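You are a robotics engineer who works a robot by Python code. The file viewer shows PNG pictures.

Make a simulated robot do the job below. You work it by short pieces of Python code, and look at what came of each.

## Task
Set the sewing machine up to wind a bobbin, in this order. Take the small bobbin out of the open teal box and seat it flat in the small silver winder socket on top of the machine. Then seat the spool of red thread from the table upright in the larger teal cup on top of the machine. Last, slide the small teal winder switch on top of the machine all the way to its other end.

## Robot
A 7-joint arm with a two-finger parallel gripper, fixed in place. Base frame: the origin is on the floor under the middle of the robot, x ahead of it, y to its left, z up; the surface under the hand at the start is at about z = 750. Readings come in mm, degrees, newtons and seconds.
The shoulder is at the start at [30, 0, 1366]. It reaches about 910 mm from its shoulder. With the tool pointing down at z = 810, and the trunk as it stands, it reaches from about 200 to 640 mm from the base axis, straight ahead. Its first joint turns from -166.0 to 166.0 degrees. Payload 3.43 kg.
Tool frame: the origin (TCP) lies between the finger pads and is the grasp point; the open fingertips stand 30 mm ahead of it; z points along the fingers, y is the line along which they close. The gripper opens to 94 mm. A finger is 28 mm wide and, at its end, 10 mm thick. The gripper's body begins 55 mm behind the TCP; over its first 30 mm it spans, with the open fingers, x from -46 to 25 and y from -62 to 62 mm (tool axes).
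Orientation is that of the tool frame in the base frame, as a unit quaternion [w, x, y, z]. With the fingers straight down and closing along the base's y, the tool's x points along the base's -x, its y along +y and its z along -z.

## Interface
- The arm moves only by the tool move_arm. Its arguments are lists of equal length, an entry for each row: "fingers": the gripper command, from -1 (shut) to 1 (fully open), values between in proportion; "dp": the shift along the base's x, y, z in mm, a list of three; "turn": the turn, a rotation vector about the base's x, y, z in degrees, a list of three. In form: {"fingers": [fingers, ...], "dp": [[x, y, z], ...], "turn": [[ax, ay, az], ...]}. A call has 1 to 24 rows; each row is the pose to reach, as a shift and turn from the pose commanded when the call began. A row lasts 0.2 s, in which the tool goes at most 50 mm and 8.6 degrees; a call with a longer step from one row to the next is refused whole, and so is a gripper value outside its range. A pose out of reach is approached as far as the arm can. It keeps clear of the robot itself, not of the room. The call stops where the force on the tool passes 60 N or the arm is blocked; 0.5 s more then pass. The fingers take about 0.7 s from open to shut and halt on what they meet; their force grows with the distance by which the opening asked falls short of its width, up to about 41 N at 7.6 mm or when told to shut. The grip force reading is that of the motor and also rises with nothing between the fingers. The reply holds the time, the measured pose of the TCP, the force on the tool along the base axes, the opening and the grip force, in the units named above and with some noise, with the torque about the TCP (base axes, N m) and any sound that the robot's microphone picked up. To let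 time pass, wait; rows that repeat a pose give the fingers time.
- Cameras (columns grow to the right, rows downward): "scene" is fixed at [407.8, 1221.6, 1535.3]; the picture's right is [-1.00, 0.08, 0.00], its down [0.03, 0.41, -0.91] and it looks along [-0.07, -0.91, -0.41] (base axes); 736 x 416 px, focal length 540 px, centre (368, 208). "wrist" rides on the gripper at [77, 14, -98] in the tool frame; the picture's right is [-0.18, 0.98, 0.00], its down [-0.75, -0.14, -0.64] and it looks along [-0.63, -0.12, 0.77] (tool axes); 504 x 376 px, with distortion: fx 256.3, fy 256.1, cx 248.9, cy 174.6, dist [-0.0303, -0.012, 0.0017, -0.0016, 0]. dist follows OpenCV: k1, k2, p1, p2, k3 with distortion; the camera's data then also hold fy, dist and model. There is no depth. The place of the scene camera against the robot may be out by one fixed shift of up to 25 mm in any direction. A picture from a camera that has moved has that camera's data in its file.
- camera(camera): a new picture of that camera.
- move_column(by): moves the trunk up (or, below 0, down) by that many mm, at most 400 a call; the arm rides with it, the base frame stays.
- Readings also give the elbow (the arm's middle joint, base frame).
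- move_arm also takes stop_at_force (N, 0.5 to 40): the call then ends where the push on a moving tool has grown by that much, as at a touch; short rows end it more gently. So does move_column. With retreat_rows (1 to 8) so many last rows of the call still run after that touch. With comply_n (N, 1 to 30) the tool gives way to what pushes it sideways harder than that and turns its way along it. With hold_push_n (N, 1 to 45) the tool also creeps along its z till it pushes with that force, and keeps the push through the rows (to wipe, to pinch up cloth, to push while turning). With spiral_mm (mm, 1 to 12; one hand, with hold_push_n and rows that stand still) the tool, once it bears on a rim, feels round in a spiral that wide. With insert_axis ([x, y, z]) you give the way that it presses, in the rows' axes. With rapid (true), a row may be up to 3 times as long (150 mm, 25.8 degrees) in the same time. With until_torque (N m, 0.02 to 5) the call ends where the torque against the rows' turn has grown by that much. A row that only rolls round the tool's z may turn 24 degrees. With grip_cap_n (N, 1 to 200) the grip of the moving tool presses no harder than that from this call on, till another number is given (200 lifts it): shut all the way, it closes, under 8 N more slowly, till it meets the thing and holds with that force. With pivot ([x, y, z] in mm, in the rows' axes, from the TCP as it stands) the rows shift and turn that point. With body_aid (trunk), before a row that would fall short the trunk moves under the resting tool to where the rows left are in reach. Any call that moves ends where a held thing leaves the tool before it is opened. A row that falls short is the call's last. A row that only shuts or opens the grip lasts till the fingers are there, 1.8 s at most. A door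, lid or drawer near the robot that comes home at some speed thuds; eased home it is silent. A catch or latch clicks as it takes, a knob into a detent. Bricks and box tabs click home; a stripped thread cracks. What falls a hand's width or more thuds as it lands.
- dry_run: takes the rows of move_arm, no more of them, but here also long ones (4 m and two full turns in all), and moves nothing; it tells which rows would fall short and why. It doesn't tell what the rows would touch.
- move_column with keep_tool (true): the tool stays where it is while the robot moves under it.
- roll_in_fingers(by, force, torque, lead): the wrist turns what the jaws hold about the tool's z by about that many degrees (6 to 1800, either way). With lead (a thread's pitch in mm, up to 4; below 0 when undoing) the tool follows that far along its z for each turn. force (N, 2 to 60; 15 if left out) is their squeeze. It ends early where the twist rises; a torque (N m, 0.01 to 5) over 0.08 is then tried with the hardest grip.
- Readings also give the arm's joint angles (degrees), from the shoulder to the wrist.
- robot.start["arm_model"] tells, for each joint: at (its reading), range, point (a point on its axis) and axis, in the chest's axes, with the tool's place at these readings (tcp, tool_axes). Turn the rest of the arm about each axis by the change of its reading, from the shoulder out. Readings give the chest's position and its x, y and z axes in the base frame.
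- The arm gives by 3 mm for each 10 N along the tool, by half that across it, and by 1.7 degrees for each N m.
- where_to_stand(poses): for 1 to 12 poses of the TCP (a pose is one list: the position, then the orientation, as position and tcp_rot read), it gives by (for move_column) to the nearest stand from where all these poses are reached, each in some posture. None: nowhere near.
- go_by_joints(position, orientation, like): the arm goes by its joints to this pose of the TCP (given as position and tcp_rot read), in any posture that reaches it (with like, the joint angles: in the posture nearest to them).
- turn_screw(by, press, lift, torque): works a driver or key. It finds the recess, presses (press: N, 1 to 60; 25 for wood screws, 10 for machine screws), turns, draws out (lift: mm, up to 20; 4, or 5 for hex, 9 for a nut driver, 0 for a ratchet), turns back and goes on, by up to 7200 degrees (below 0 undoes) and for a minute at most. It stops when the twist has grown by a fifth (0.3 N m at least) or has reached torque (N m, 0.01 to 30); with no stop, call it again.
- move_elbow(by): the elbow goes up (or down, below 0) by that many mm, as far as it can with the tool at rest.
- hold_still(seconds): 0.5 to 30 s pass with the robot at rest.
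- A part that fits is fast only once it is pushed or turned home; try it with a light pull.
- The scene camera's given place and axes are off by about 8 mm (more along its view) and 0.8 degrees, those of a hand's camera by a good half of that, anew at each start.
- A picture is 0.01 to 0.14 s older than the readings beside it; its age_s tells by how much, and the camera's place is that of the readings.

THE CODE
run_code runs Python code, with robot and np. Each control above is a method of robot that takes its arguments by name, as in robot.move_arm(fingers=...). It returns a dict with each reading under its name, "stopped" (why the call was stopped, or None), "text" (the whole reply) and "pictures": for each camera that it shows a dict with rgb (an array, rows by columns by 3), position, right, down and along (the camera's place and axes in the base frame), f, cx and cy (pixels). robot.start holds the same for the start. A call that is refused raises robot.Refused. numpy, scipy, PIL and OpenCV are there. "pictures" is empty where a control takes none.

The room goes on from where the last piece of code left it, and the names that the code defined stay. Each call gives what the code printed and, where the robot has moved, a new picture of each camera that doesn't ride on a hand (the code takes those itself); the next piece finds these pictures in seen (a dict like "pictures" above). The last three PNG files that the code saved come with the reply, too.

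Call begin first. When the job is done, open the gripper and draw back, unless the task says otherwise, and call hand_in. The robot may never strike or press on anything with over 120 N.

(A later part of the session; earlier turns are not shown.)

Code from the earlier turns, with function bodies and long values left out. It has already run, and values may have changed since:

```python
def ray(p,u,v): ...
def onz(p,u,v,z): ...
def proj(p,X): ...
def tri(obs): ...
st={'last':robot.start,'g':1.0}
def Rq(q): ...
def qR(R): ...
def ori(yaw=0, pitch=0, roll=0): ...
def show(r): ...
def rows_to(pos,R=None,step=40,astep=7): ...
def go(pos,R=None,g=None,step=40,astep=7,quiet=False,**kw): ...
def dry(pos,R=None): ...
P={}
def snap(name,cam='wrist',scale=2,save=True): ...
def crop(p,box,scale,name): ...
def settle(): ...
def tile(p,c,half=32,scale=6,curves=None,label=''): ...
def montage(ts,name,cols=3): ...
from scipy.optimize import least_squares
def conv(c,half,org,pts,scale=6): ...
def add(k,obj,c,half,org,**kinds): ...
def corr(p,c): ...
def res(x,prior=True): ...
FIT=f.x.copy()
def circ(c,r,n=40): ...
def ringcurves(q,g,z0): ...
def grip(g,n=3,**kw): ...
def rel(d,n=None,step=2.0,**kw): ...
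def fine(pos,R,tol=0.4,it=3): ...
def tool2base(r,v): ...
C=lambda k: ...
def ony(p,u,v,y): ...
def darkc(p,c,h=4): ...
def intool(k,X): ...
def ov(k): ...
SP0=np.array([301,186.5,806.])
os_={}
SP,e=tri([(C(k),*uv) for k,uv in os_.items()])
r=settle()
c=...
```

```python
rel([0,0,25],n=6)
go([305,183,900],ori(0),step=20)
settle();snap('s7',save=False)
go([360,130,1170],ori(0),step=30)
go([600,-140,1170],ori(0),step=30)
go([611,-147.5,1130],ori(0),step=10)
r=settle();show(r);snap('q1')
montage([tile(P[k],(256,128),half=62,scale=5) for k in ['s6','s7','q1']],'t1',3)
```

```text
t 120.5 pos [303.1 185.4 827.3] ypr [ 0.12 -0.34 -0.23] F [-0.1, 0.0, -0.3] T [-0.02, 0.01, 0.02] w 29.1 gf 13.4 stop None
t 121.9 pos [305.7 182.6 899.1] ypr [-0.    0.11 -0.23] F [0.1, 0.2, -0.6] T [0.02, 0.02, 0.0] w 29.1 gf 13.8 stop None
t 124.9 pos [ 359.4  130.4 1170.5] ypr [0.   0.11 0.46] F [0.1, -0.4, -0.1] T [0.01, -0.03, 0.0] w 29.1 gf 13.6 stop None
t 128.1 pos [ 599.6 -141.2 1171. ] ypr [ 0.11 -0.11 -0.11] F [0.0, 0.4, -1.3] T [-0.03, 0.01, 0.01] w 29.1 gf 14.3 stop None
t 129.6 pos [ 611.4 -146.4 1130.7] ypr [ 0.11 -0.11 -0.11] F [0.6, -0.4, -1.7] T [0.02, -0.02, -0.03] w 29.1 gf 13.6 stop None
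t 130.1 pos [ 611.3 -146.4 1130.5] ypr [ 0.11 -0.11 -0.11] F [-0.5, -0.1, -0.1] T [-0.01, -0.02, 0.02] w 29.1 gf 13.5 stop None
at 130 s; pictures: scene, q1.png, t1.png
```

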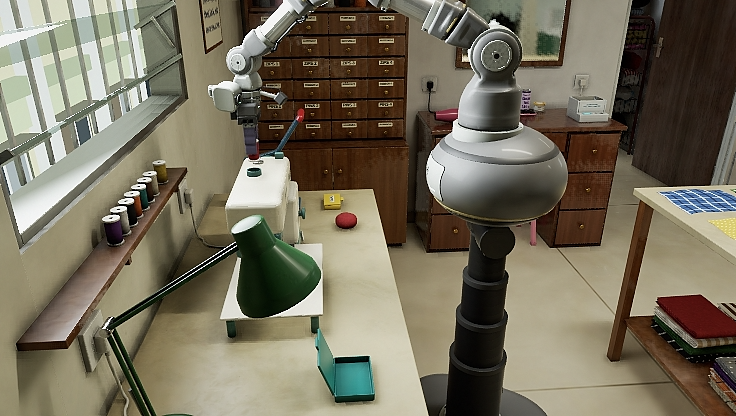

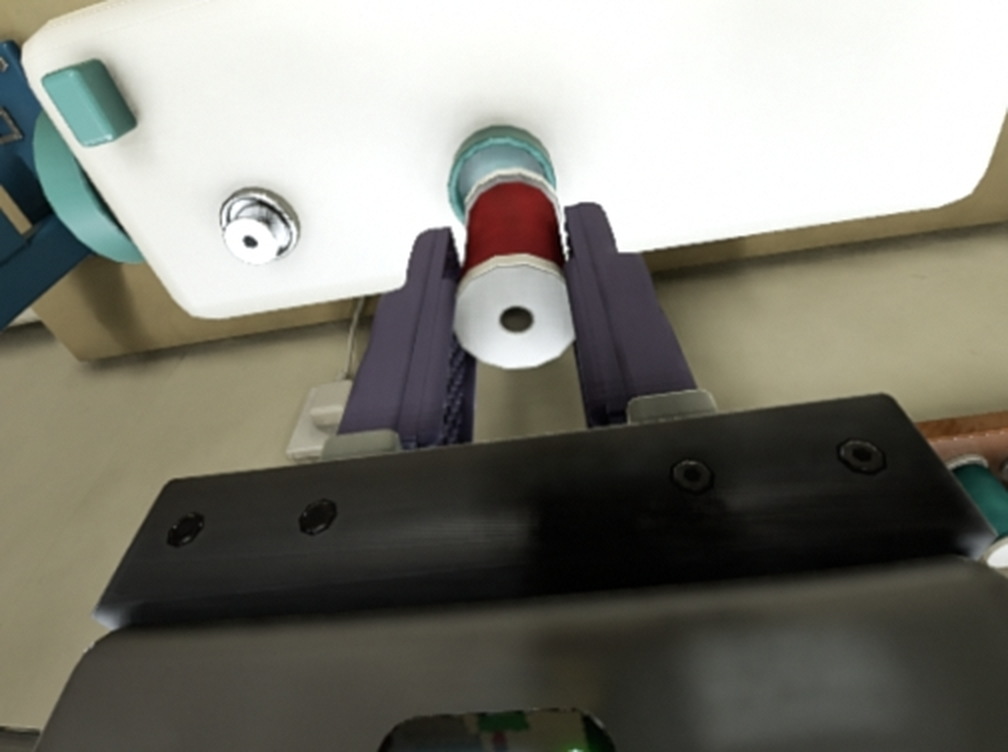

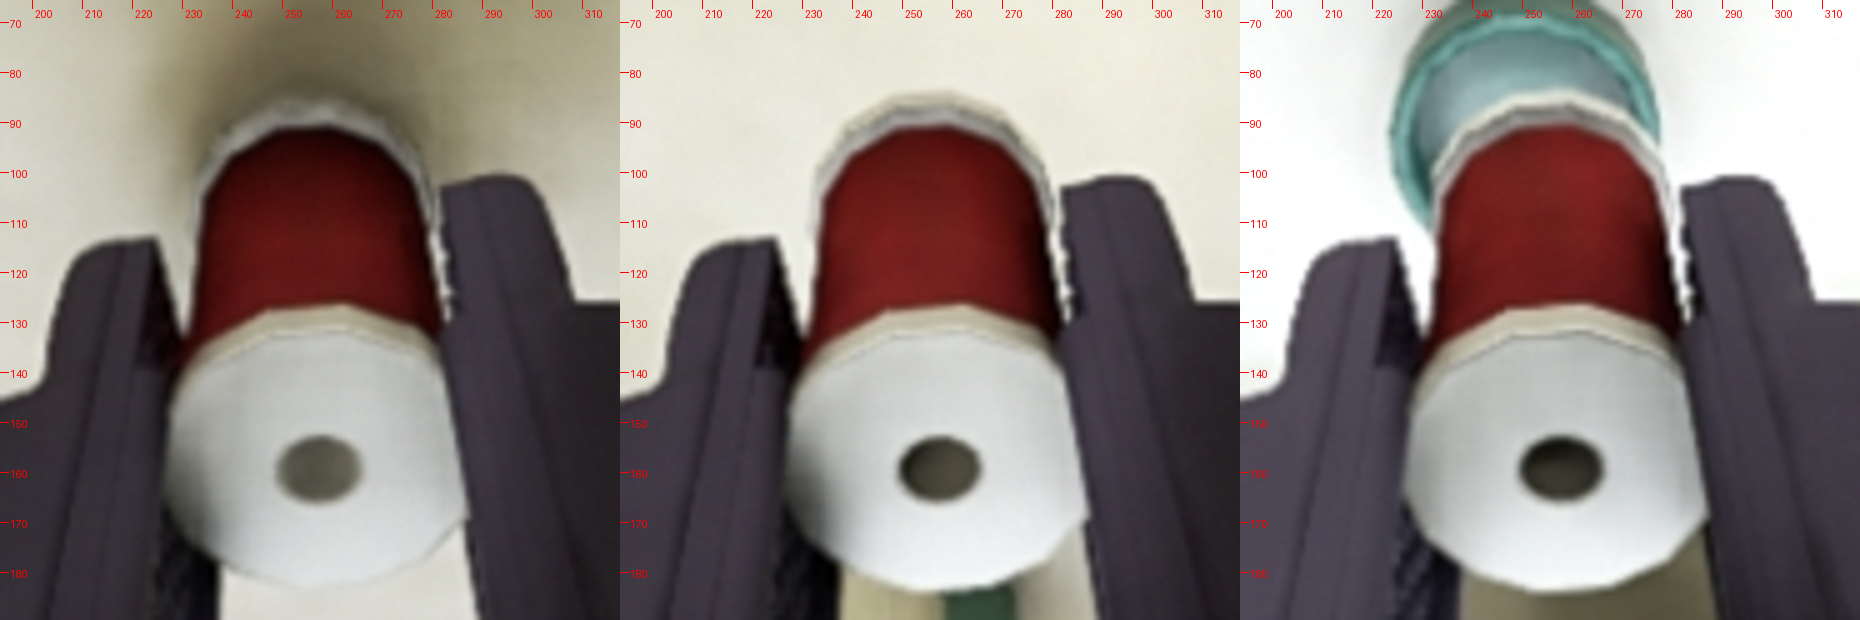

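```python
from scipy.ndimage import map_coordinates
from scipy.spatial import ConvexHull
pts=[(194+(x-620)/5-.5,66+y/5-.5) for x,y in [(940,90),(814,190),(1054,190),(860,115),(1015,115)]]
q=C('s6');XY=np.array([onz(q,u,v,750)[:2] for u,v in pts])
f2=least_squares(lambda c:np.linalg.norm(XY-c[:2],axis=1)-c[2],[302,184,15]);print('spool bottom',f2.x,f2.fun)
def camB(q): return np.stack([q['right'],q['down'],q['along']],1)
SBc=camB(q).T@(np.array([f2.x[0],f2.x[1],750])-q['position'])
STc=camB(q).T@(onz(q,257.1,159.3,803)-q['position']);print('top',onz(q,257.1,159.3,803))
CUP=np.array([FIT[12],FIT[13],1035.])
def hull(q,c):
    H=np.vstack([proj(q,circ((c[0],c[1],1034.9),19.4,90)),proj(q,circ((c[0],c[1],1049.8),19.4,90))]);return ConvexHull(H)
def cupfit(k,angs=range(-185,5,6)):
    q=C(k);c=CUP[:2].copy();g=P[k]['rgb'][...,0].astype(float)
    for it in range(2):
        h=hull(q,c);m=h.points[h.vertices].mean(0);E=[]
        for a in angs:
            d=np.array([np.cos(np.radians(a)),np.sin(np.radians(a))])
            den=h.equations[:,:2]@d;t=np.min((-(h.equations[:,:2]@m+h.equations[:,2])/den)[den>1e-6])
            ts=np.arange(t-3,t+3.01,.1);pp=m+ts[:,None]*d
            val=map_coordinates(g,[pp[:,1],pp[:,0]],order=1);gr=val[10:]-val[:-10];i=gr.argmax()
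            if gr[i]>15 and val[-1]>140: E.append(pp[i+5])
        E=np.array(E)
        def rs(c):
            h=hull(q,c);return (E@h.equations[:,:2].T+h.equations[:,2]).max(1)
        f=least_squares(rs,c,loss='soft_l1',f_scale=.4,diff_step=1e-4);c=f.x
    return c,E,np.median(np.abs(f.fun))
def ovc(k):
    q=C(k);c,E,m=cupfit(k);sb=q['position']+camB(q)@SBc;stp=q['position']+camB(q)@STc
    print(k,'cup',c,'n',len(E),'res',round(m,2),'spool bottom',sb,'err',sb[:2]-c,'lean',stp-sb)
    g=[c[0],c[1],14.9,19.4,17]
    return tile(P[k],proj(q,CUP+[0,0,12])[0],half=40,scale=8,curves=ringcurves(q,g,1034.9)+[(E,'yellow'),(proj(q,circ(sb,f2.x[2])),'magenta')]),sb[:2]-c
for k in ['m3']: print(cupfit(k,range(0,360,8))[::2], cupfit(k)[::2])
t,e=ovc('q1');montage([t],'t1',1)
```

```text
spool bottom [301.81 183.81  15.63] [-0.07  0.05 -0.08 -0.06  0.16]
top [303.76 182.35 803.  ]
(array([ 612.35, -149.09]), np.float64(0.5750460570153848)) (array([ 612.44, -149.11]), np.float64(0.24484087821349476))
q1 cup [ 612.97 -149.87] n 32 res 0.38 spool bottom [ 610.38 -146.11 1076.12] err [-2.59  3.76] lean [ 2.11 -1.63 52.99]
at 130 s; pictures: t1.png
```

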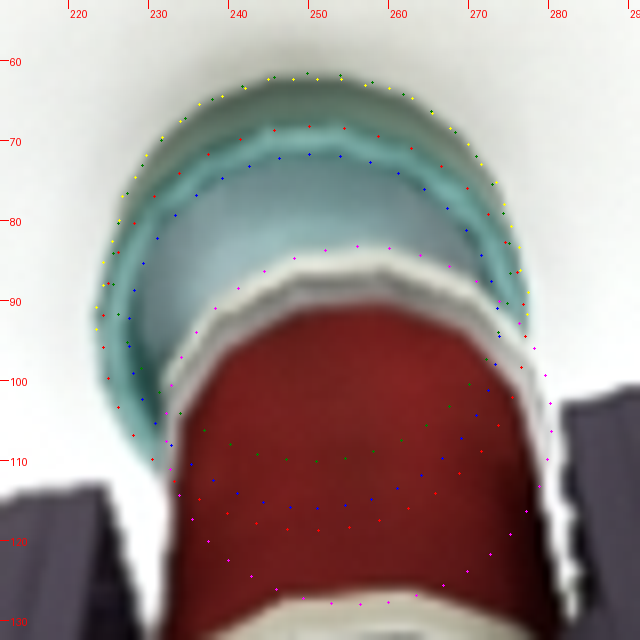

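```python
rel([2.2,-2.8,-20],n=10)
r=settle();show(r);snap('q2',save=False)
t,e=ovc('q2');montage([t],'t1',1)
```

```text
t 132.4 pos [ 614.6 -148.4 1110.1] ypr [ 0.11 -0.11 -0.11] F [0.0, -0.6, 0.1] T [0.0, -0.01, -0.01] w 29.1 gf 13.4 stop None
t 132.9 pos [ 614.5 -148.7 1109.8] ypr [ 0.11 -0.11 -0.11] F [0.1, 0.6, 0.0] T [0.02, 0.07, 0.04] w 29.1 gf 13.4 stop None
q2 cup [ 611.87 -149.42] n 32 res 0.27 spool bottom [ 611.59 -148.67 1056.06] err [-0.28  0.76] lean [ 2.1  -1.56 52.99]
at 133 s; pictures: scene, t1.png
```

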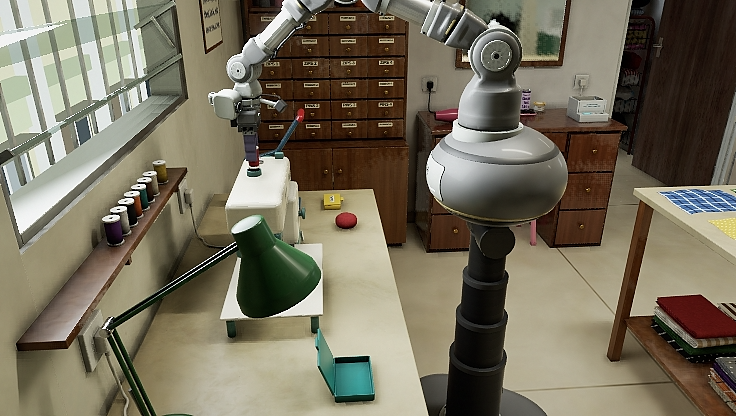

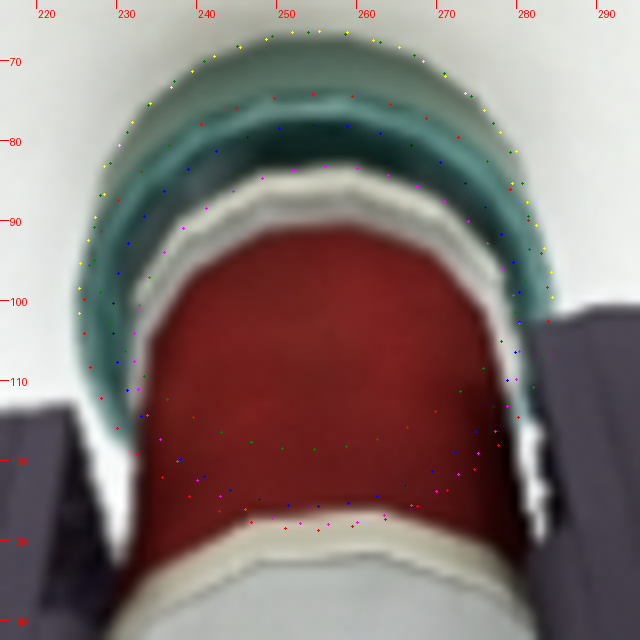

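```python
rel([0,-0.6,-10],n=12,stop_at_force=2.5)
r=settle();show(r);snap('q3',save=False)
t,e=ovc('q3');montage([t],'t1',1)
```

```text
t 136.1 pos [ 614.2 -150.4 1103. ] ypr [ 0.11 -0.11 -0.11] F [-0.2, 1.2, 0.4] T [-0.05, 0.03, 0.01] w 29.1 gf 13.6 stop stopped in row 12: the force on the tool changed by as much as was asked; the commanded pose now lies on the row's line, as far along as the tool got
t 136.6 pos [ 614.3 -150.4 1103. ] ypr [ 0.11 -0.11 -0.11] F [-0.7, 0.5, 0.8] T [-0.01, 0.03, -0.04] w 29.1 gf 13.6 stop None
q3 cup [ 611.4 -150.8] n 30 res 0.26 spool bottom [ 611.51 -150.83 1047.47] err [ 0.1  -0.03] lean [ 2.16 -1.5  52.99]
at 137 s; pictures: scene, t1.png
```

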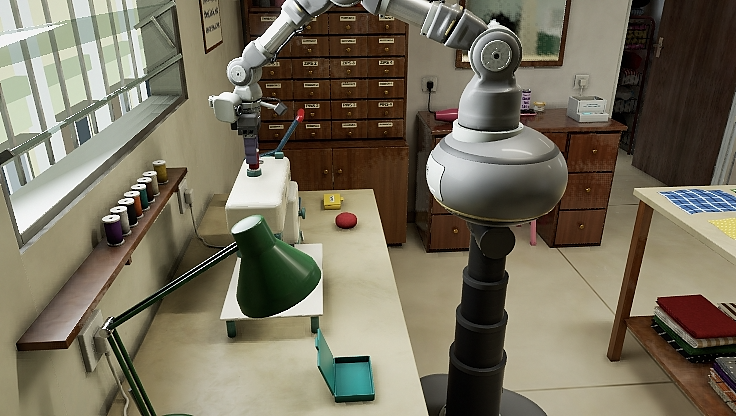

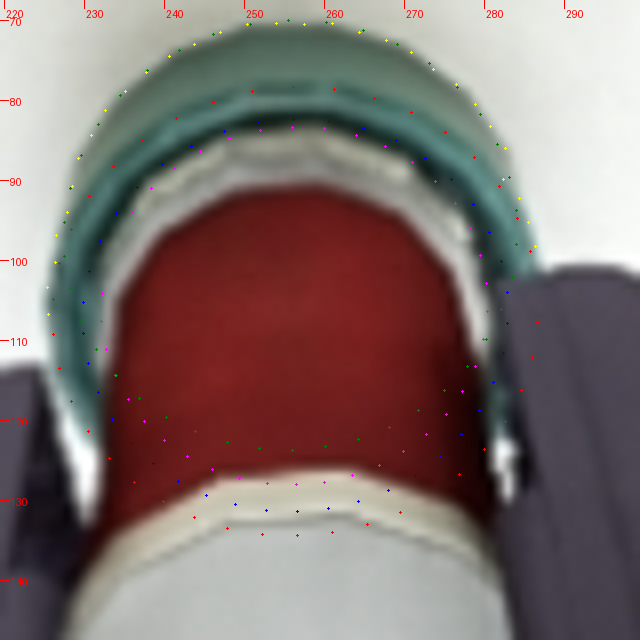

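```python
rel([0,0,-5],n=10,stop_at_force=3)
r=robot.hold_still(seconds=1.0);st['last']=r;print(r['text'][:260]);snap('q4',save=False)
t,e=ovc('q4');montage([t],'t1',1)
sc=snap('sc4','scene',save=False);crop(sc,(230,130,290,190),12,'c1')
```

```text
t 138.3 pos [ 614.4 -150.4 1103. ] ypr [ 0.11 -0.11 -0.11] F [-0.4, 0.2, 0.9] T [-0.05, 0.09, -0.01] w 29.1 gf 13.5 stop stopped in row 6: the force on the tool changed by as much as was asked; the commanded pose now lies on the row's line, as far along as the tool got
time_s: 139.3
position: [614.4, -150.4, 1103.0]
tcp_rot: [0.001, -0.001, 1.0, -0.001]
force: [-0.5, -0.1, 1.7]
mean force: [-0.86, 0.34, 1.52]
ft_torque: [0.0, 0.04, -0.02]
grip_width: 29.1
grasp_force: 13.6
joint angles: [12.4, 60.3, -3.5, 73.7, 4.1, 46.0, -1
q4 cup [ 611.34 -150.78] n 30 res 0.3 spool bottom [ 611.61 -150.83 1047.38] err [ 0.26 -0.05] lean [ 2.16 -1.5  52.99]
at 139 s; pictures: scene, t1.png, c1.png
```

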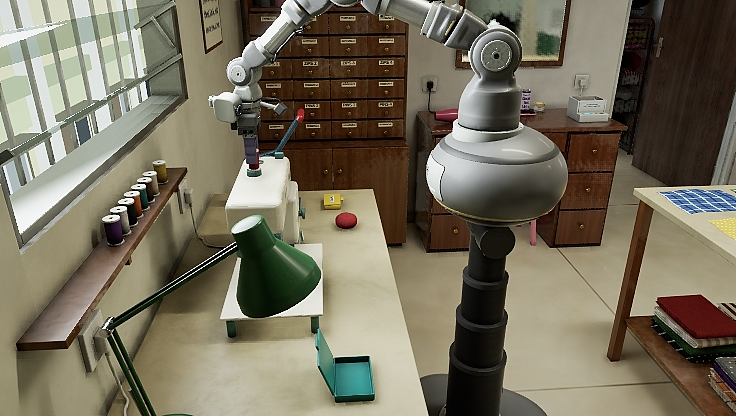

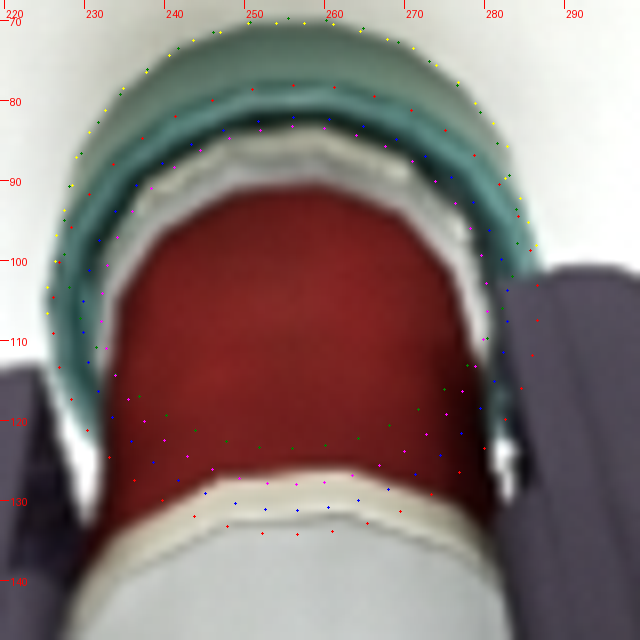

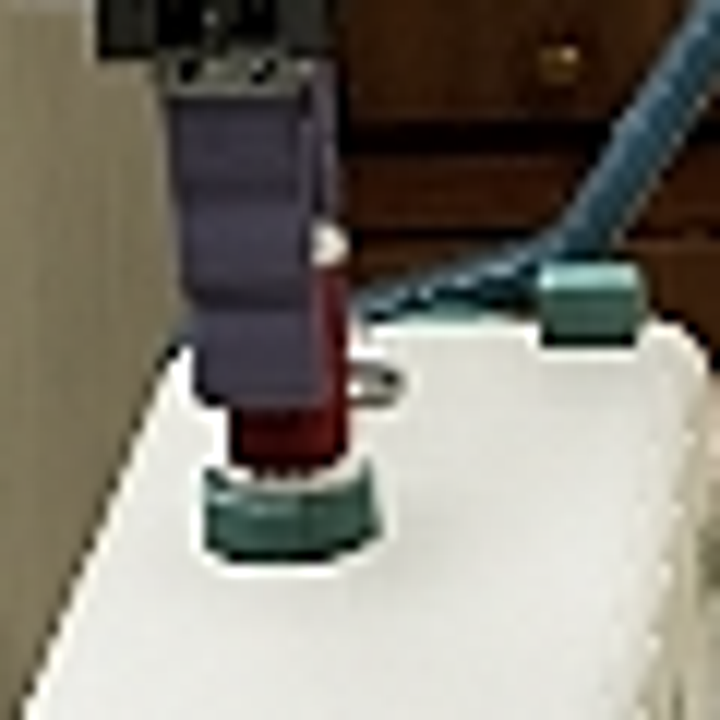

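```python
rel([-1.0,0,2.5],n=3)
r=settle();show(r);snap('q5',save=False)
t0,e=ovc('q5')
rel([0,0,-8],n=12,stop_at_force=2.5)
r=robot.hold_still(seconds=1.0);st['last']=r;print(r['text'][:160]);snap('q6',save=False)
t,e=ovc('q6');montage([t0,t],'t1',2)
```

```text
t 140.3 pos [ 612.9 -149.  1105.5] ypr [ 0.11 -0.11 -0.11] F [0.7, 0.1, -0.2] T [0.02, -0.01, 0.01] w 29.1 gf 13.3 stop None
t 140.8 pos [ 612.9 -149.1 1105.6] ypr [ 0.11 -0.11 -0.11] F [-0.7, 0.3, -0.7] T [0.03, 0.03, -0.04] w 29.1 gf 13.4 stop None
q5 cup [ 611.76 -150.63] n 31 res 0.27 spool bottom [ 610.85 -149.69 1049.42] err [-0.91  0.94] lean [ 2.12 -1.59 52.99]
t 142.7 pos [ 613.2 -150.2 1101.3] ypr [ 0.11 -0.11 -0.11] F [-0.1, -0.4, 0.7] T [0.01, 0.04, -0.04] w 29.1 gf 13.9 stop stopped in row 7: the force on the tool changed by as much as was asked; the commanded pose now lies on the row's line, as far along as the tool got
time_s: 143.7
position: [613.5, -149.0, 1103.5]
tcp_rot: [0.001, -0.001, 1.0, -0.001]
force: [-0.2, -0.5, 0.7]
mean force: [-0.28, -0.49, 1.52]
ft_torque: [-0.0
q6 cup [ 611.72 -151.  ] n 30 res 0.3 spool bottom [ 610.58 -150.38 1047.78] err [-1.13  0.62] lean [ 2.15 -1.54 52.99]
at 144 s; pictures: scene, t1.png
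```

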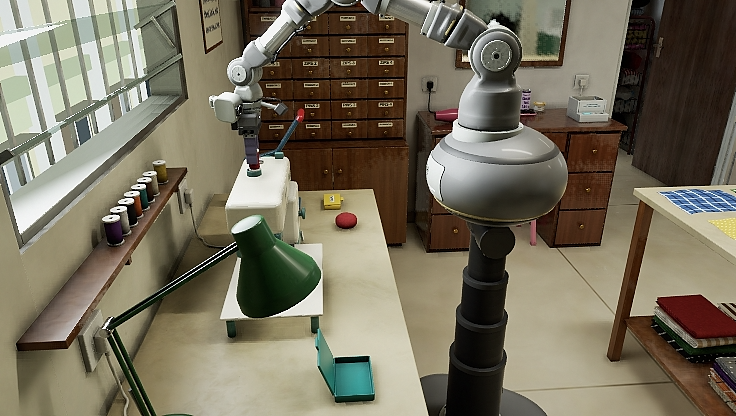

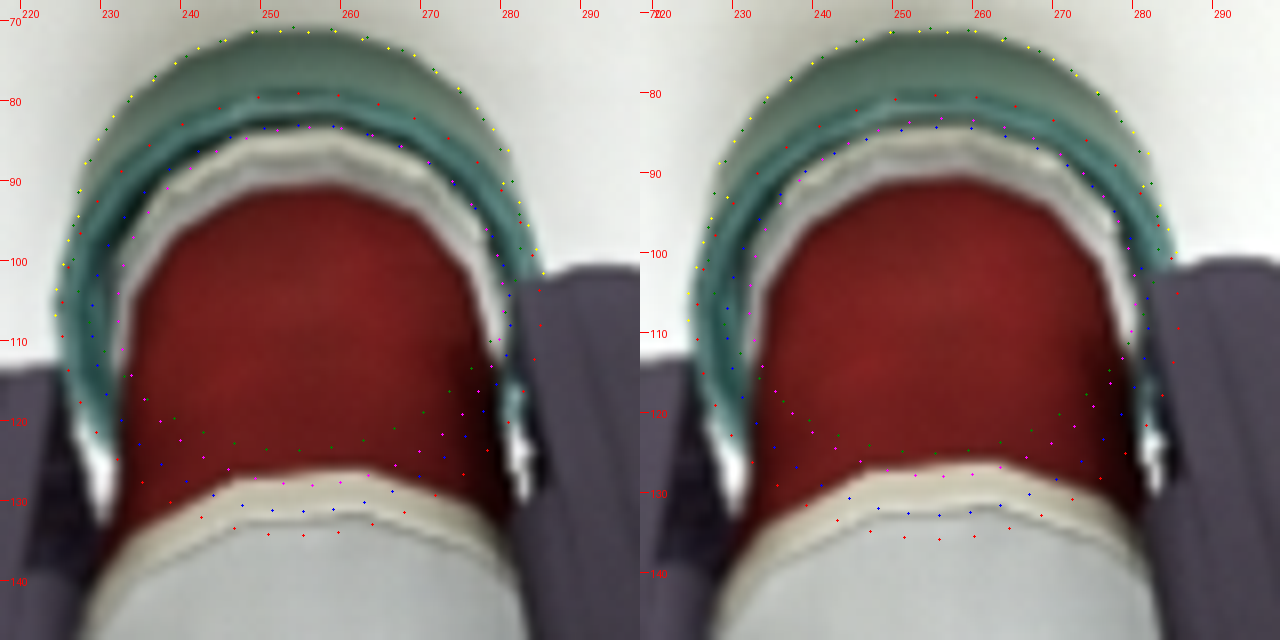

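```python
def ft(n=8):
    F=[];T=[];Z=[]
    for i in range(n):
        r=settle();F.append(r['mean force']);T.append(r['ft_torque']);Z.append(r['position'])
    print('F',np.mean(F,0),'T*1000',np.mean(T,0)*1000,'+-',np.std(T,0)*1000/np.sqrt(n),'pos',np.mean(Z,0))
    return np.mean(F,0),np.mean(T,0)
rel([0,0,-1.5],n=4)
F1,T1=ft(8)
snap('q7',save=False)
t,e=ovc('q7');montage([t],'t1',1)
```

```text
t 144.5 pos [ 613.3 -148.9 1103.5] ypr [ 0.12 -0.34 -0.23] F [0.7, 0.2, 4.4] T [-0.02, -0.04, -0.01] w 29.1 gf 13.2 stop None
F [ 1.23 -0.06  3.55] T*1000 [-10.   -31.25  -1.25] +- [10.    9.26  6.23] pos [ 613.2 -148.9 1103.5]
q7 cup [ 611.61 -150.62] n 30 res 0.23 spool bottom [ 610.43 -149.89 1047.2 ] err [-1.18  0.73] lean [ 2.05 -1.67 52.99]
at 149 s; pictures: scene, t1.png
```

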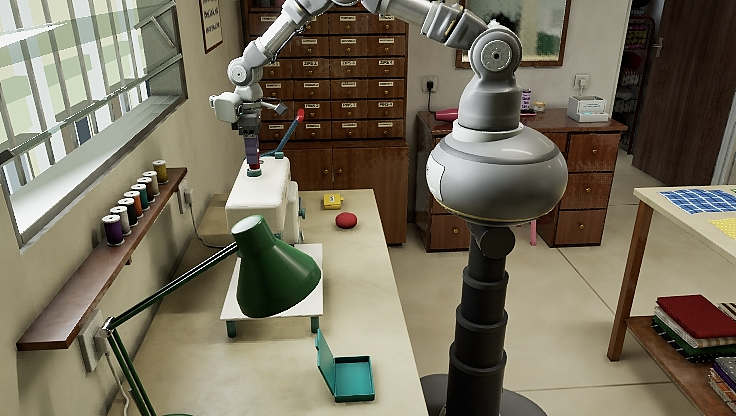

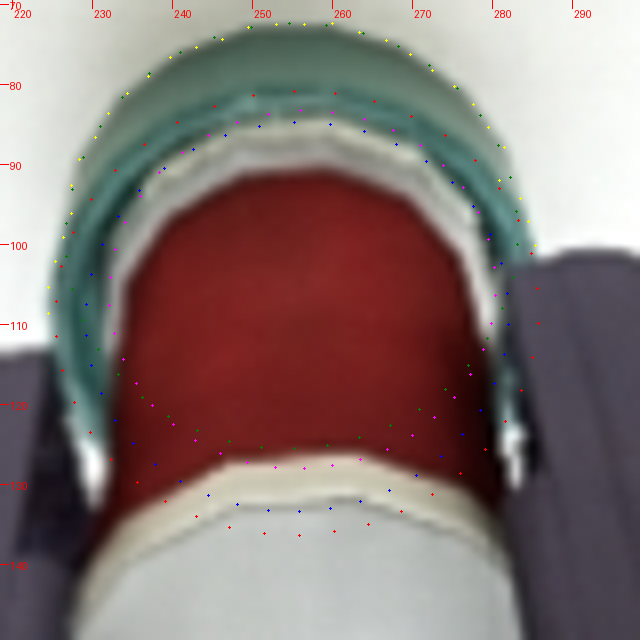

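```python
rel([0,0,3.5],n=3)
rel([1.7,-0.7,0],n=3)
F0,T0=ft(8)
snap('q8',save=False);t0,e=ovc('q8')
montage([t0],'t1',1)
```

```text
t 149.5 pos [ 611.6 -150.6 1103.6] ypr [ 0.11 -0.23 -0.  ] F [0.5, -0.8, 0.4] T [0.01, -0.04, 0.01] w 29.1 gf 13.6 stop None
t 150.5 pos [ 613.9 -151.2 1103.3] ypr [ 0.11 -0.23 -0.  ] F [-0.5, 0.2, 0.5] T [0.0, 0.0, 0.0] w 29.1 gf 13.5 stop None
F [-0.03 -0.06 -0.05] T*1000 [11.25 -1.25 -3.75] +- [ 3.72  4.49 11.98] pos [ 613.9  -151.19 1103.2 ]
q8 cup [ 611.14 -149.96] n 31 res 0.3 spool bottom [ 612.38 -150.23 1048.16] err [ 1.23 -0.26] lean [ 2.17 -1.56 52.99]
at 155 s; pictures: scene, t1.png
```

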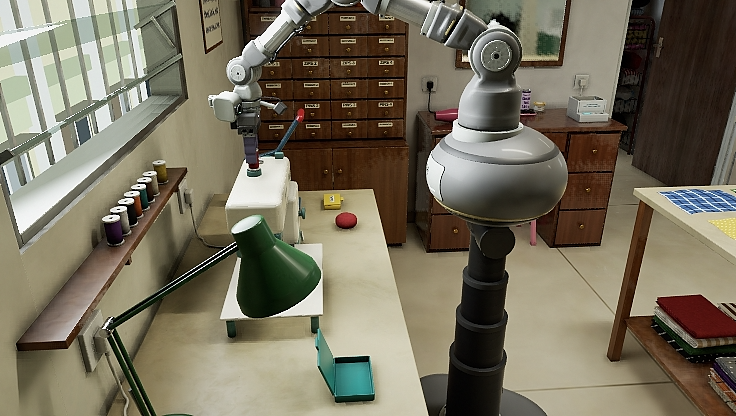

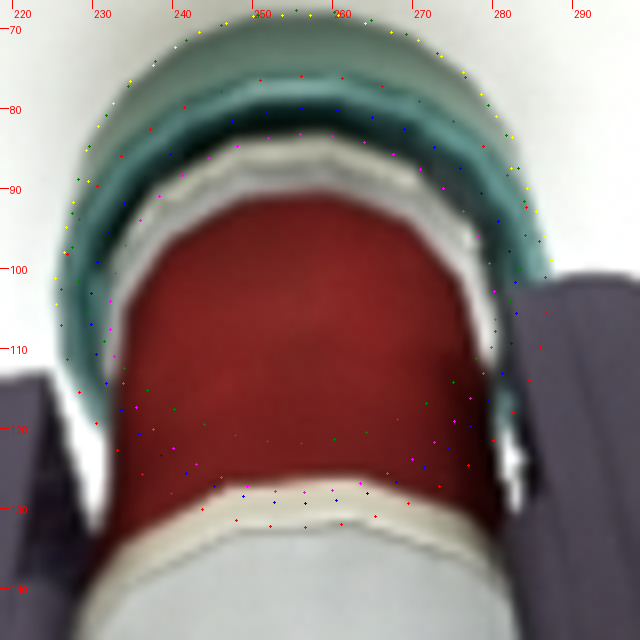

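```python
rel([0,0,-8],n=12,stop_at_force=4)
if st['last']['stopped']:
    rel([0,0,-1.5],n=4)
    F2,T2=ft(8)
else: show(settle())
snap('q9',save=False);t0,e=ovc('q9')
montage([t0],'t1',1)
```

```text
t 156.7 pos [ 615.  -151.8 1102.7] ypr [ 0.11 -0.23 -0.11] F [-0.6, 0.0, 1.7] T [-0.03, -0.01, -0.06] w 29.1 gf 13.5 stop stopped in row 8: the force on the tool changed by as much as was asked; the commanded pose now lies on the row's line, as far along as the tool got
t 157.6 pos [ 615.  -151.8 1102.6] ypr [ 0.11 -0.23 -0.11] F [-0.9, 0.9, 3.8] T [-0.04, 0.04, -0.04] w 29.1 gf 13.0 stop None
F [-0.52  0.22  3.38] T*1000 [-38.75  42.5  -13.75] +- [4.82 8.62 5.28] pos [ 615.1 -151.8 1102.6]
q9 cup [ 611.9  -149.49] n 31 res 0.21 spool bottom [ 612.7  -149.83 1046.89] err [ 0.8  -0.35] lean [ 2.24 -1.49 52.99]
at 162 s; pictures: scene, t1.png
```

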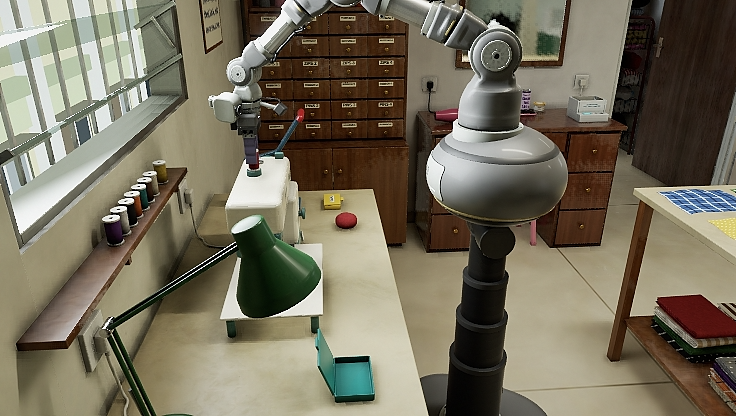

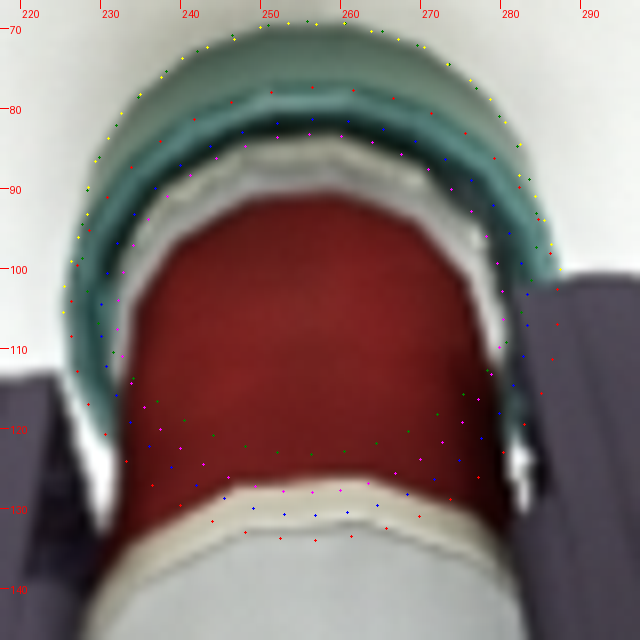

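```python
rel([0,0,4],n=3)
rel([0,1.6,0],n=3)
show(settle());snap('q10',save=False);t0,e=ovc('q10')
montage([t0],'t1',1)
```

```text
t 162.6 pos [ 614.3 -150.6 1105.3] ypr [ 0.11 -0.23 -0.  ] F [0.3, -0.6, -0.7] T [-0.02, -0.02, 0.0] w 29.1 gf 13.4 stop None
t 163.5 pos [ 614.2 -149.4 1104.5] ypr [ 0.11 -0.23 -0.  ] F [0.0, 0.0, 0.8] T [-0.02, -0.02, 0.02] w 29.1 gf 13.0 stop None
t 164.0 pos [ 613.9 -149.2 1104.4] ypr [ 0.11 -0.23 -0.  ] F [-0.2, 0.1, 0.1] T [0.0, -0.03, -0.02] w 29.1 gf 13.8 stop None
q10 cup [ 612.8  -151.64] n 31 res 0.34 spool bottom [ 613.68 -150.05 1050.38] err [0.87 1.58] lean [ 2.17 -1.56 52.99]
at 164 s; pictures: scene, t1.png
```

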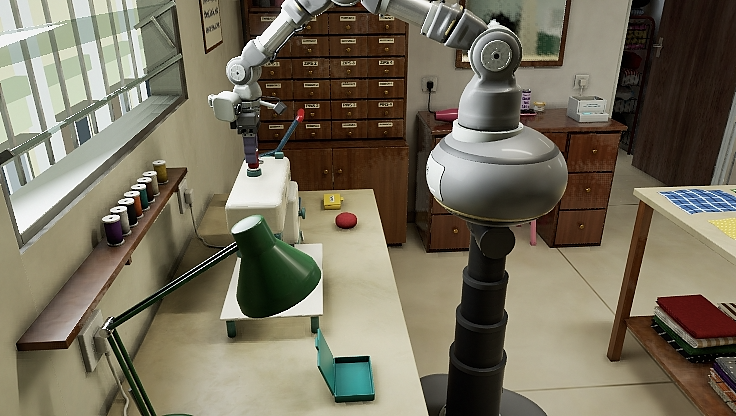

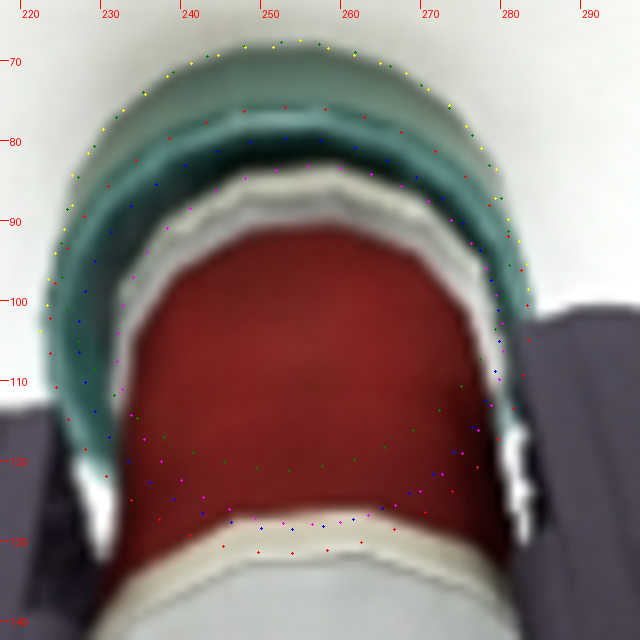

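```python
rel([0,-0.3,-8],n=12,stop_at_force=4)
if st['last']['stopped']:
    rel([0,0,-1.5],n=4)
    F2,T2=ft(8)
else: show(settle())
snap('q11',save=False);t0,e=ovc('q11')
montage([t0],'t1',1)
```

```text
t 166.2 pos [ 613.  -150.6 1103.1] ypr [ 0.11 -0.23 -0.  ] F [-0.8, 0.9, 1.5] T [0.0, 0.05, -0.02] w 29.1 gf 13.8 stop stopped in row 9: the force on the tool changed by as much as was asked; the commanded pose now lies on the row's line, as far along as the tool got
t 167.0 pos [ 613.2 -150.2 1103.1] ypr [ 0.11 -0.23 -0.  ] F [-0.6, 0.0, 4.0] T [0.02, 0.05, 0.03] w 29.1 gf 13.5 stop None
F [-0.47 -0.17  3.25] T*1000 [41.25 46.25 -6.25] +- [6.95 7.28 8.09] pos [ 613.3 -150.2 1103. ]
q11 cup [ 611.31 -149.64] n 31 res 0.3 spool bottom [ 611.85 -148.77 1047.57] err [0.54 0.87] lean [ 2.15 -1.59 52.99]
at 171 s; pictures: scene, t1.png
```

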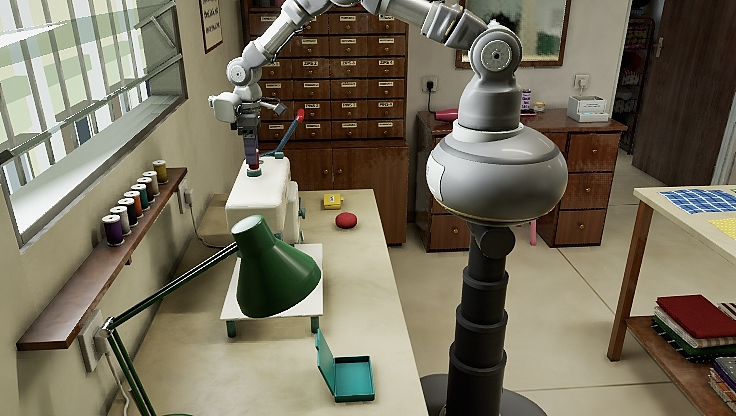

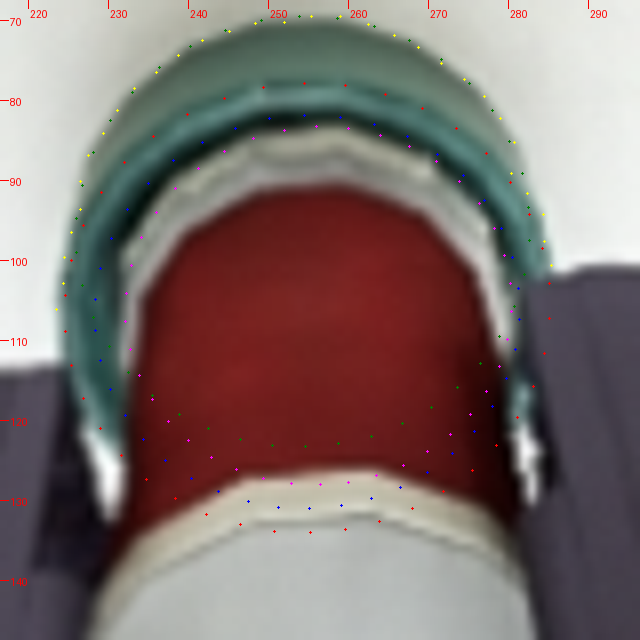

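```python
for i in range(4):
    rel([0.4,-0.25,0],n=3)
    r=settle();print('   mean',r['mean force'],r['position'])
    snap('q12',save=False);t0,e=ovc('q12')
    if r['mean force'][2]<1.0: break
montage([t0],'t1',1)
```

```text
t 171.7 pos [ 613.3 -150.2 1103. ] ypr [ 0.11 -0.23 -0.  ] F [-0.8, -0.4, 3.5] T [0.05, 0.06, 0.01] w 29.1 gf 13.4 stop None
   mean [-0.18, -0.57, 3.14] [613.3, -150.2, 1103.0]
q12 cup [ 611.3  -149.65] n 31 res 0.28 spool bottom [ 611.85 -148.77 1047.58] err [0.55 0.88] lean [ 2.15 -1.59 52.99]
t 172.9 pos [ 613.3 -150.2 1103. ] ypr [ 0.11 -0.23 -0.  ] F [-0.1, -1.2, 2.9] T [0.05, 0.03, -0.03] w 29.1 gf 14.1 stop None
   mean [-0.64, -0.49, 3.4] [613.4, -150.2, 1103.0]
q12 cup [ 611.27 -149.64] n 31 res 0.28 spool bottom [ 611.86 -148.79 1047.58] err [0.6  0.85] lean [ 2.15 -1.59 52.99]
t 174.1 pos [ 613.4 -150.2 1103. ] ypr [ 0.11 -0.23 -0.  ] F [-0.7, 0.6, 3.0] T [0.05, 0.02, 0.01] w 29.1 gf 13.5 stop None
   mean [-0.41, -0.46, 2.97] [613.4, -150.2, 1103.0]
q12 cup [ 611.29 -149.61] n 31 res 0.24 spool bottom [ 611.87 -148.79 1047.58] err [0.58 0.82] lean [ 2.14 -1.58 52.99]
t 175.3 pos [ 615.2 -149.4 1101.8] ypr [ 0.11  0.11 -0.11] F [-2.6, 0.7, 2.7] T [0.09, 0.12, -0.01] w 29.1 gf 13.6 stop None
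   mean [-1.98, -0.29, 3.79] [615.3, -149.4, 1101.8]
q12 cup [ 612.14 -149.63] n 31 res 0.21 spool bottom [ 612.94 -148.87 1047.18] err [0.8  0.76] lean [ 2.36 -1.62 52.98]
at 176 s; pictures: scene, t1.png
```

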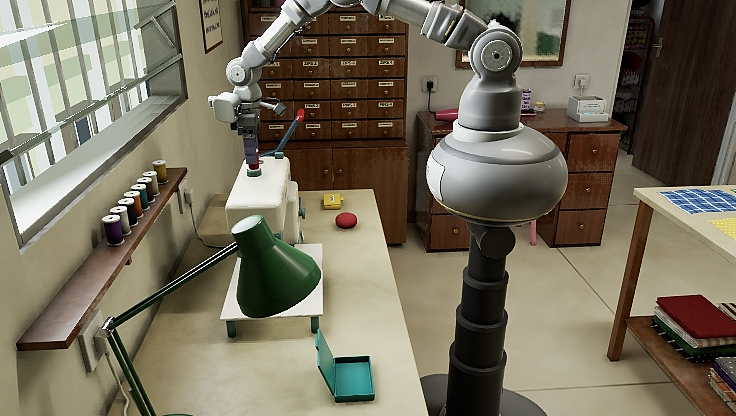

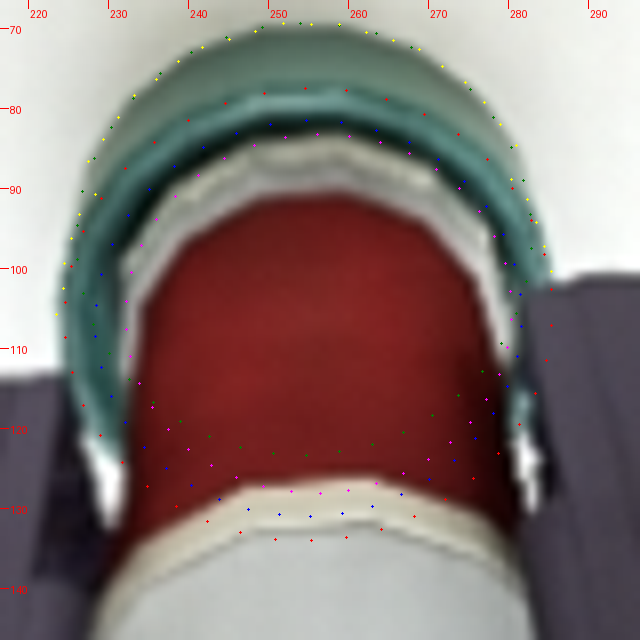

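```python
for i in range(5):
    rel([-0.2 if i<2 else 0,-0.45,0],n=3)
    r=settle();print('   mean',r['mean force'],r['ft_torque'],r['position'])
    snap('q12',save=False);t0,e=ovc('q12')
    if r['mean force'][2]<1.0 or e[1]<0.0: break
montage([t0],'t1',1)
```

```text
t 177.4 pos [ 614.7 -150.8 1101.9] ypr [ 0.11 -0.11 -0.  ] F [-0.4, 1.6, -1.1] T [0.08, -0.02, 0.01] w 29.0 gf 13.5 stop None
   mean [-0.04, 1.95, -0.53] [0.16, 0.01, -0.01] [614.8, -151.0, 1102.1]
q12 cup [ 612.19 -149.24] n 31 res 0.29 spool bottom [ 613.71 -149.42 1046.83] err [ 1.52 -0.18] lean [ 2.23 -1.72 52.98]
at 178 s; pictures: scene, t1.png
```

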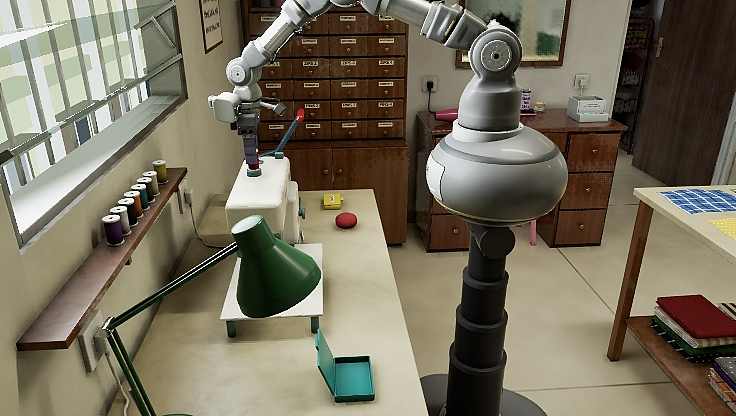

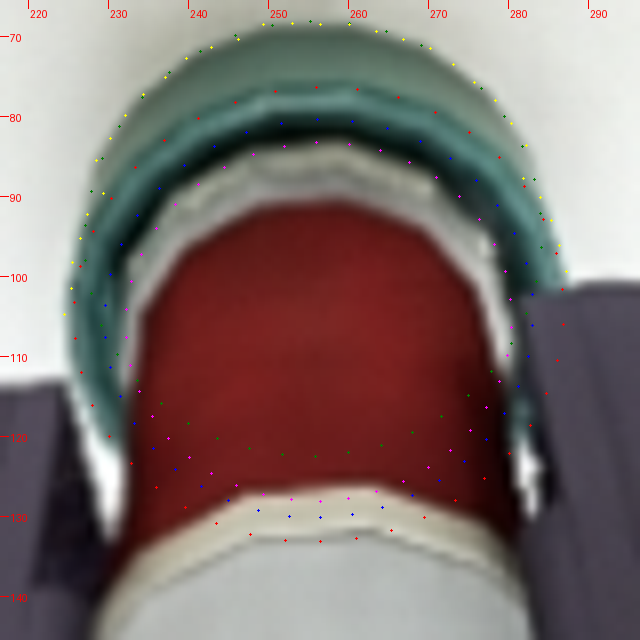

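```python
rel([0,0.3,-4],n=8,stop_at_force=6)
r=settle();print('   mean',r['mean force'],r['ft_torque'],r['position'])
if r['position'][2]<1100:
    rel([0,0,-12],n=16,stop_at_force=6)
    r=settle();print('   mean',r['mean force'],r['ft_torque'],r['position'])
snap('q13');t0,e=ovc('q13')
montage([t0],'t1',1)
```

```text
t 179.9 pos [ 615.1 -151.8 1097.1] ypr [ 0.11 -0.11 -0.11] F [-1.1, 2.1, 0.2] T [0.02, 0.03, -0.02] w 29.0 gf 13.2 stop None
   mean [-0.45, 0.92, 0.2] [0.05, -0.02, -0.05] [615.2, -151.8, 1097.0]
t 183.4 pos [ 615.2 -150.3 1093. ] ypr [ 0.   -0.34  0.  ] F [-0.6, 0.8, 1.2] T [-0.02, 0.07, -0.03] w 29.0 gf 13.8 stop stopped in row 13: the force on the tool changed by as much as was asked; the commanded pose now lies on the row's line, as far along as the tool got
   mean [-0.89, 0.89, 1.52] [0.02, 0.0, -0.01] [615.2, -150.3, 1093.0]
q13 cup [ 611.34 -149.93] n 29 res 0.32 spool bottom [ 612.76 -149.62 1038.38] err [1.41 0.31] lean [ 1.98 -1.74 52.99]
at 184 s; pictures: scene, q13.png, t1.png
```

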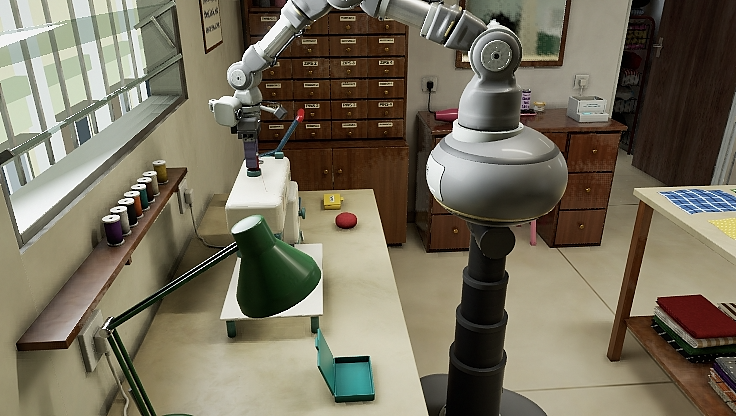

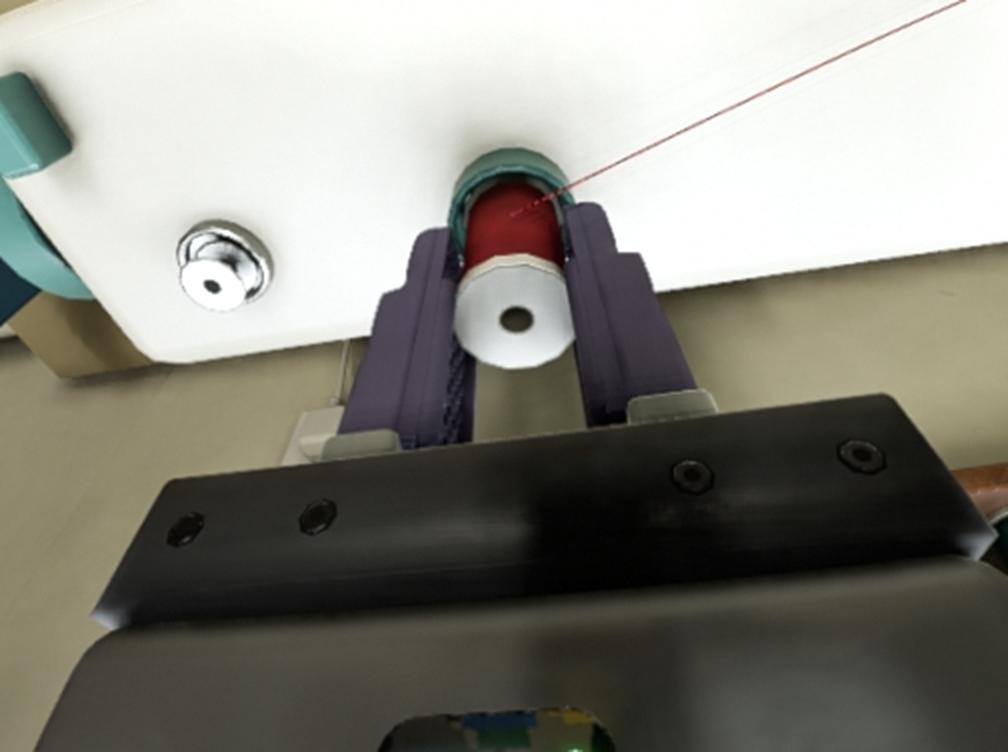

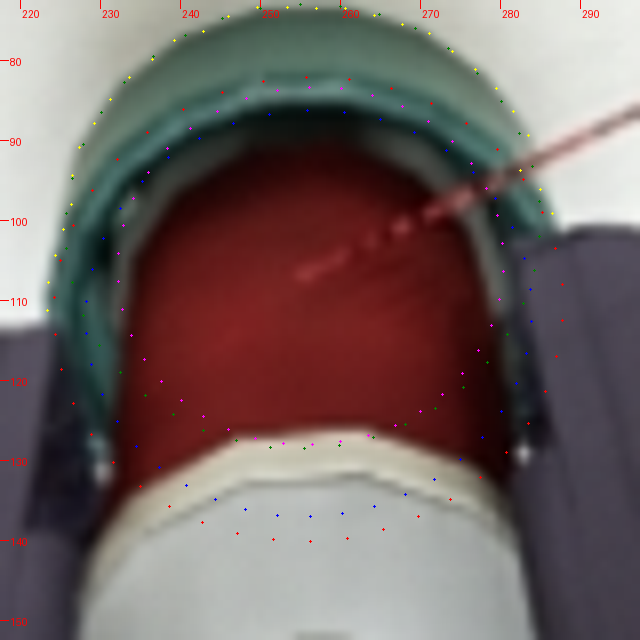

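```python
rel([0,0,-2],n=4,stop_at_force=5)
grip(-0.05,n=5)
r=settle();show(r)
rel([0,0,50],n=10,stop_at_force=5)
go([600,-190,1150],ori(0),g=0.6,step=20)
settle();snap('r1')
sc=snap('sc5','scene',save=False);crop(sc,(220,125,310,215),10,'c1')
```

```text
t 184.9 pos [ 615.2 -150.2 1093. ] ypr [ 0.11 -0.34 -0.  ] F [-2.4, 1.3, 4.2] T [0.05, 0.02, 0.02] w 29.0 gf 13.5 stop None
t 187.3 pos [ 615.6 -150.3 1092.6] ypr [ 0.11 -0.34 -0.  ] F [-1.1, -0.7, 0.2] T [-0.03, -0.01, -0.01] w 44.8 gf 0.0 stop None
t 187.9 pos [ 615.6 -150.3 1092.6] ypr [ 0.11 -0.34 -0.  ] F [-0.2, 0.0, 0.3] T [-0.01, 0.01, -0.03] w 44.8 gf 0.1 stop None
t 190.4 pos [ 615.2 -151.1 1139.9] ypr [ 0.11 -0.34 -0.  ] F [-0.9, 0.6, -0.4] T [0.02, 0.03, 0.01] w 44.8 gf 0.0 stop None
t 191.4 pos [ 600.6 -189.3 1152.1] ypr [0.   0.23 0.11] F [-0.2, -0.6, -0.2] T [0.01, -0.01, -0.03] w 75.0 gf 0.1 stop None
at 192 s; pictures: scene, r1.png, c1.png
```

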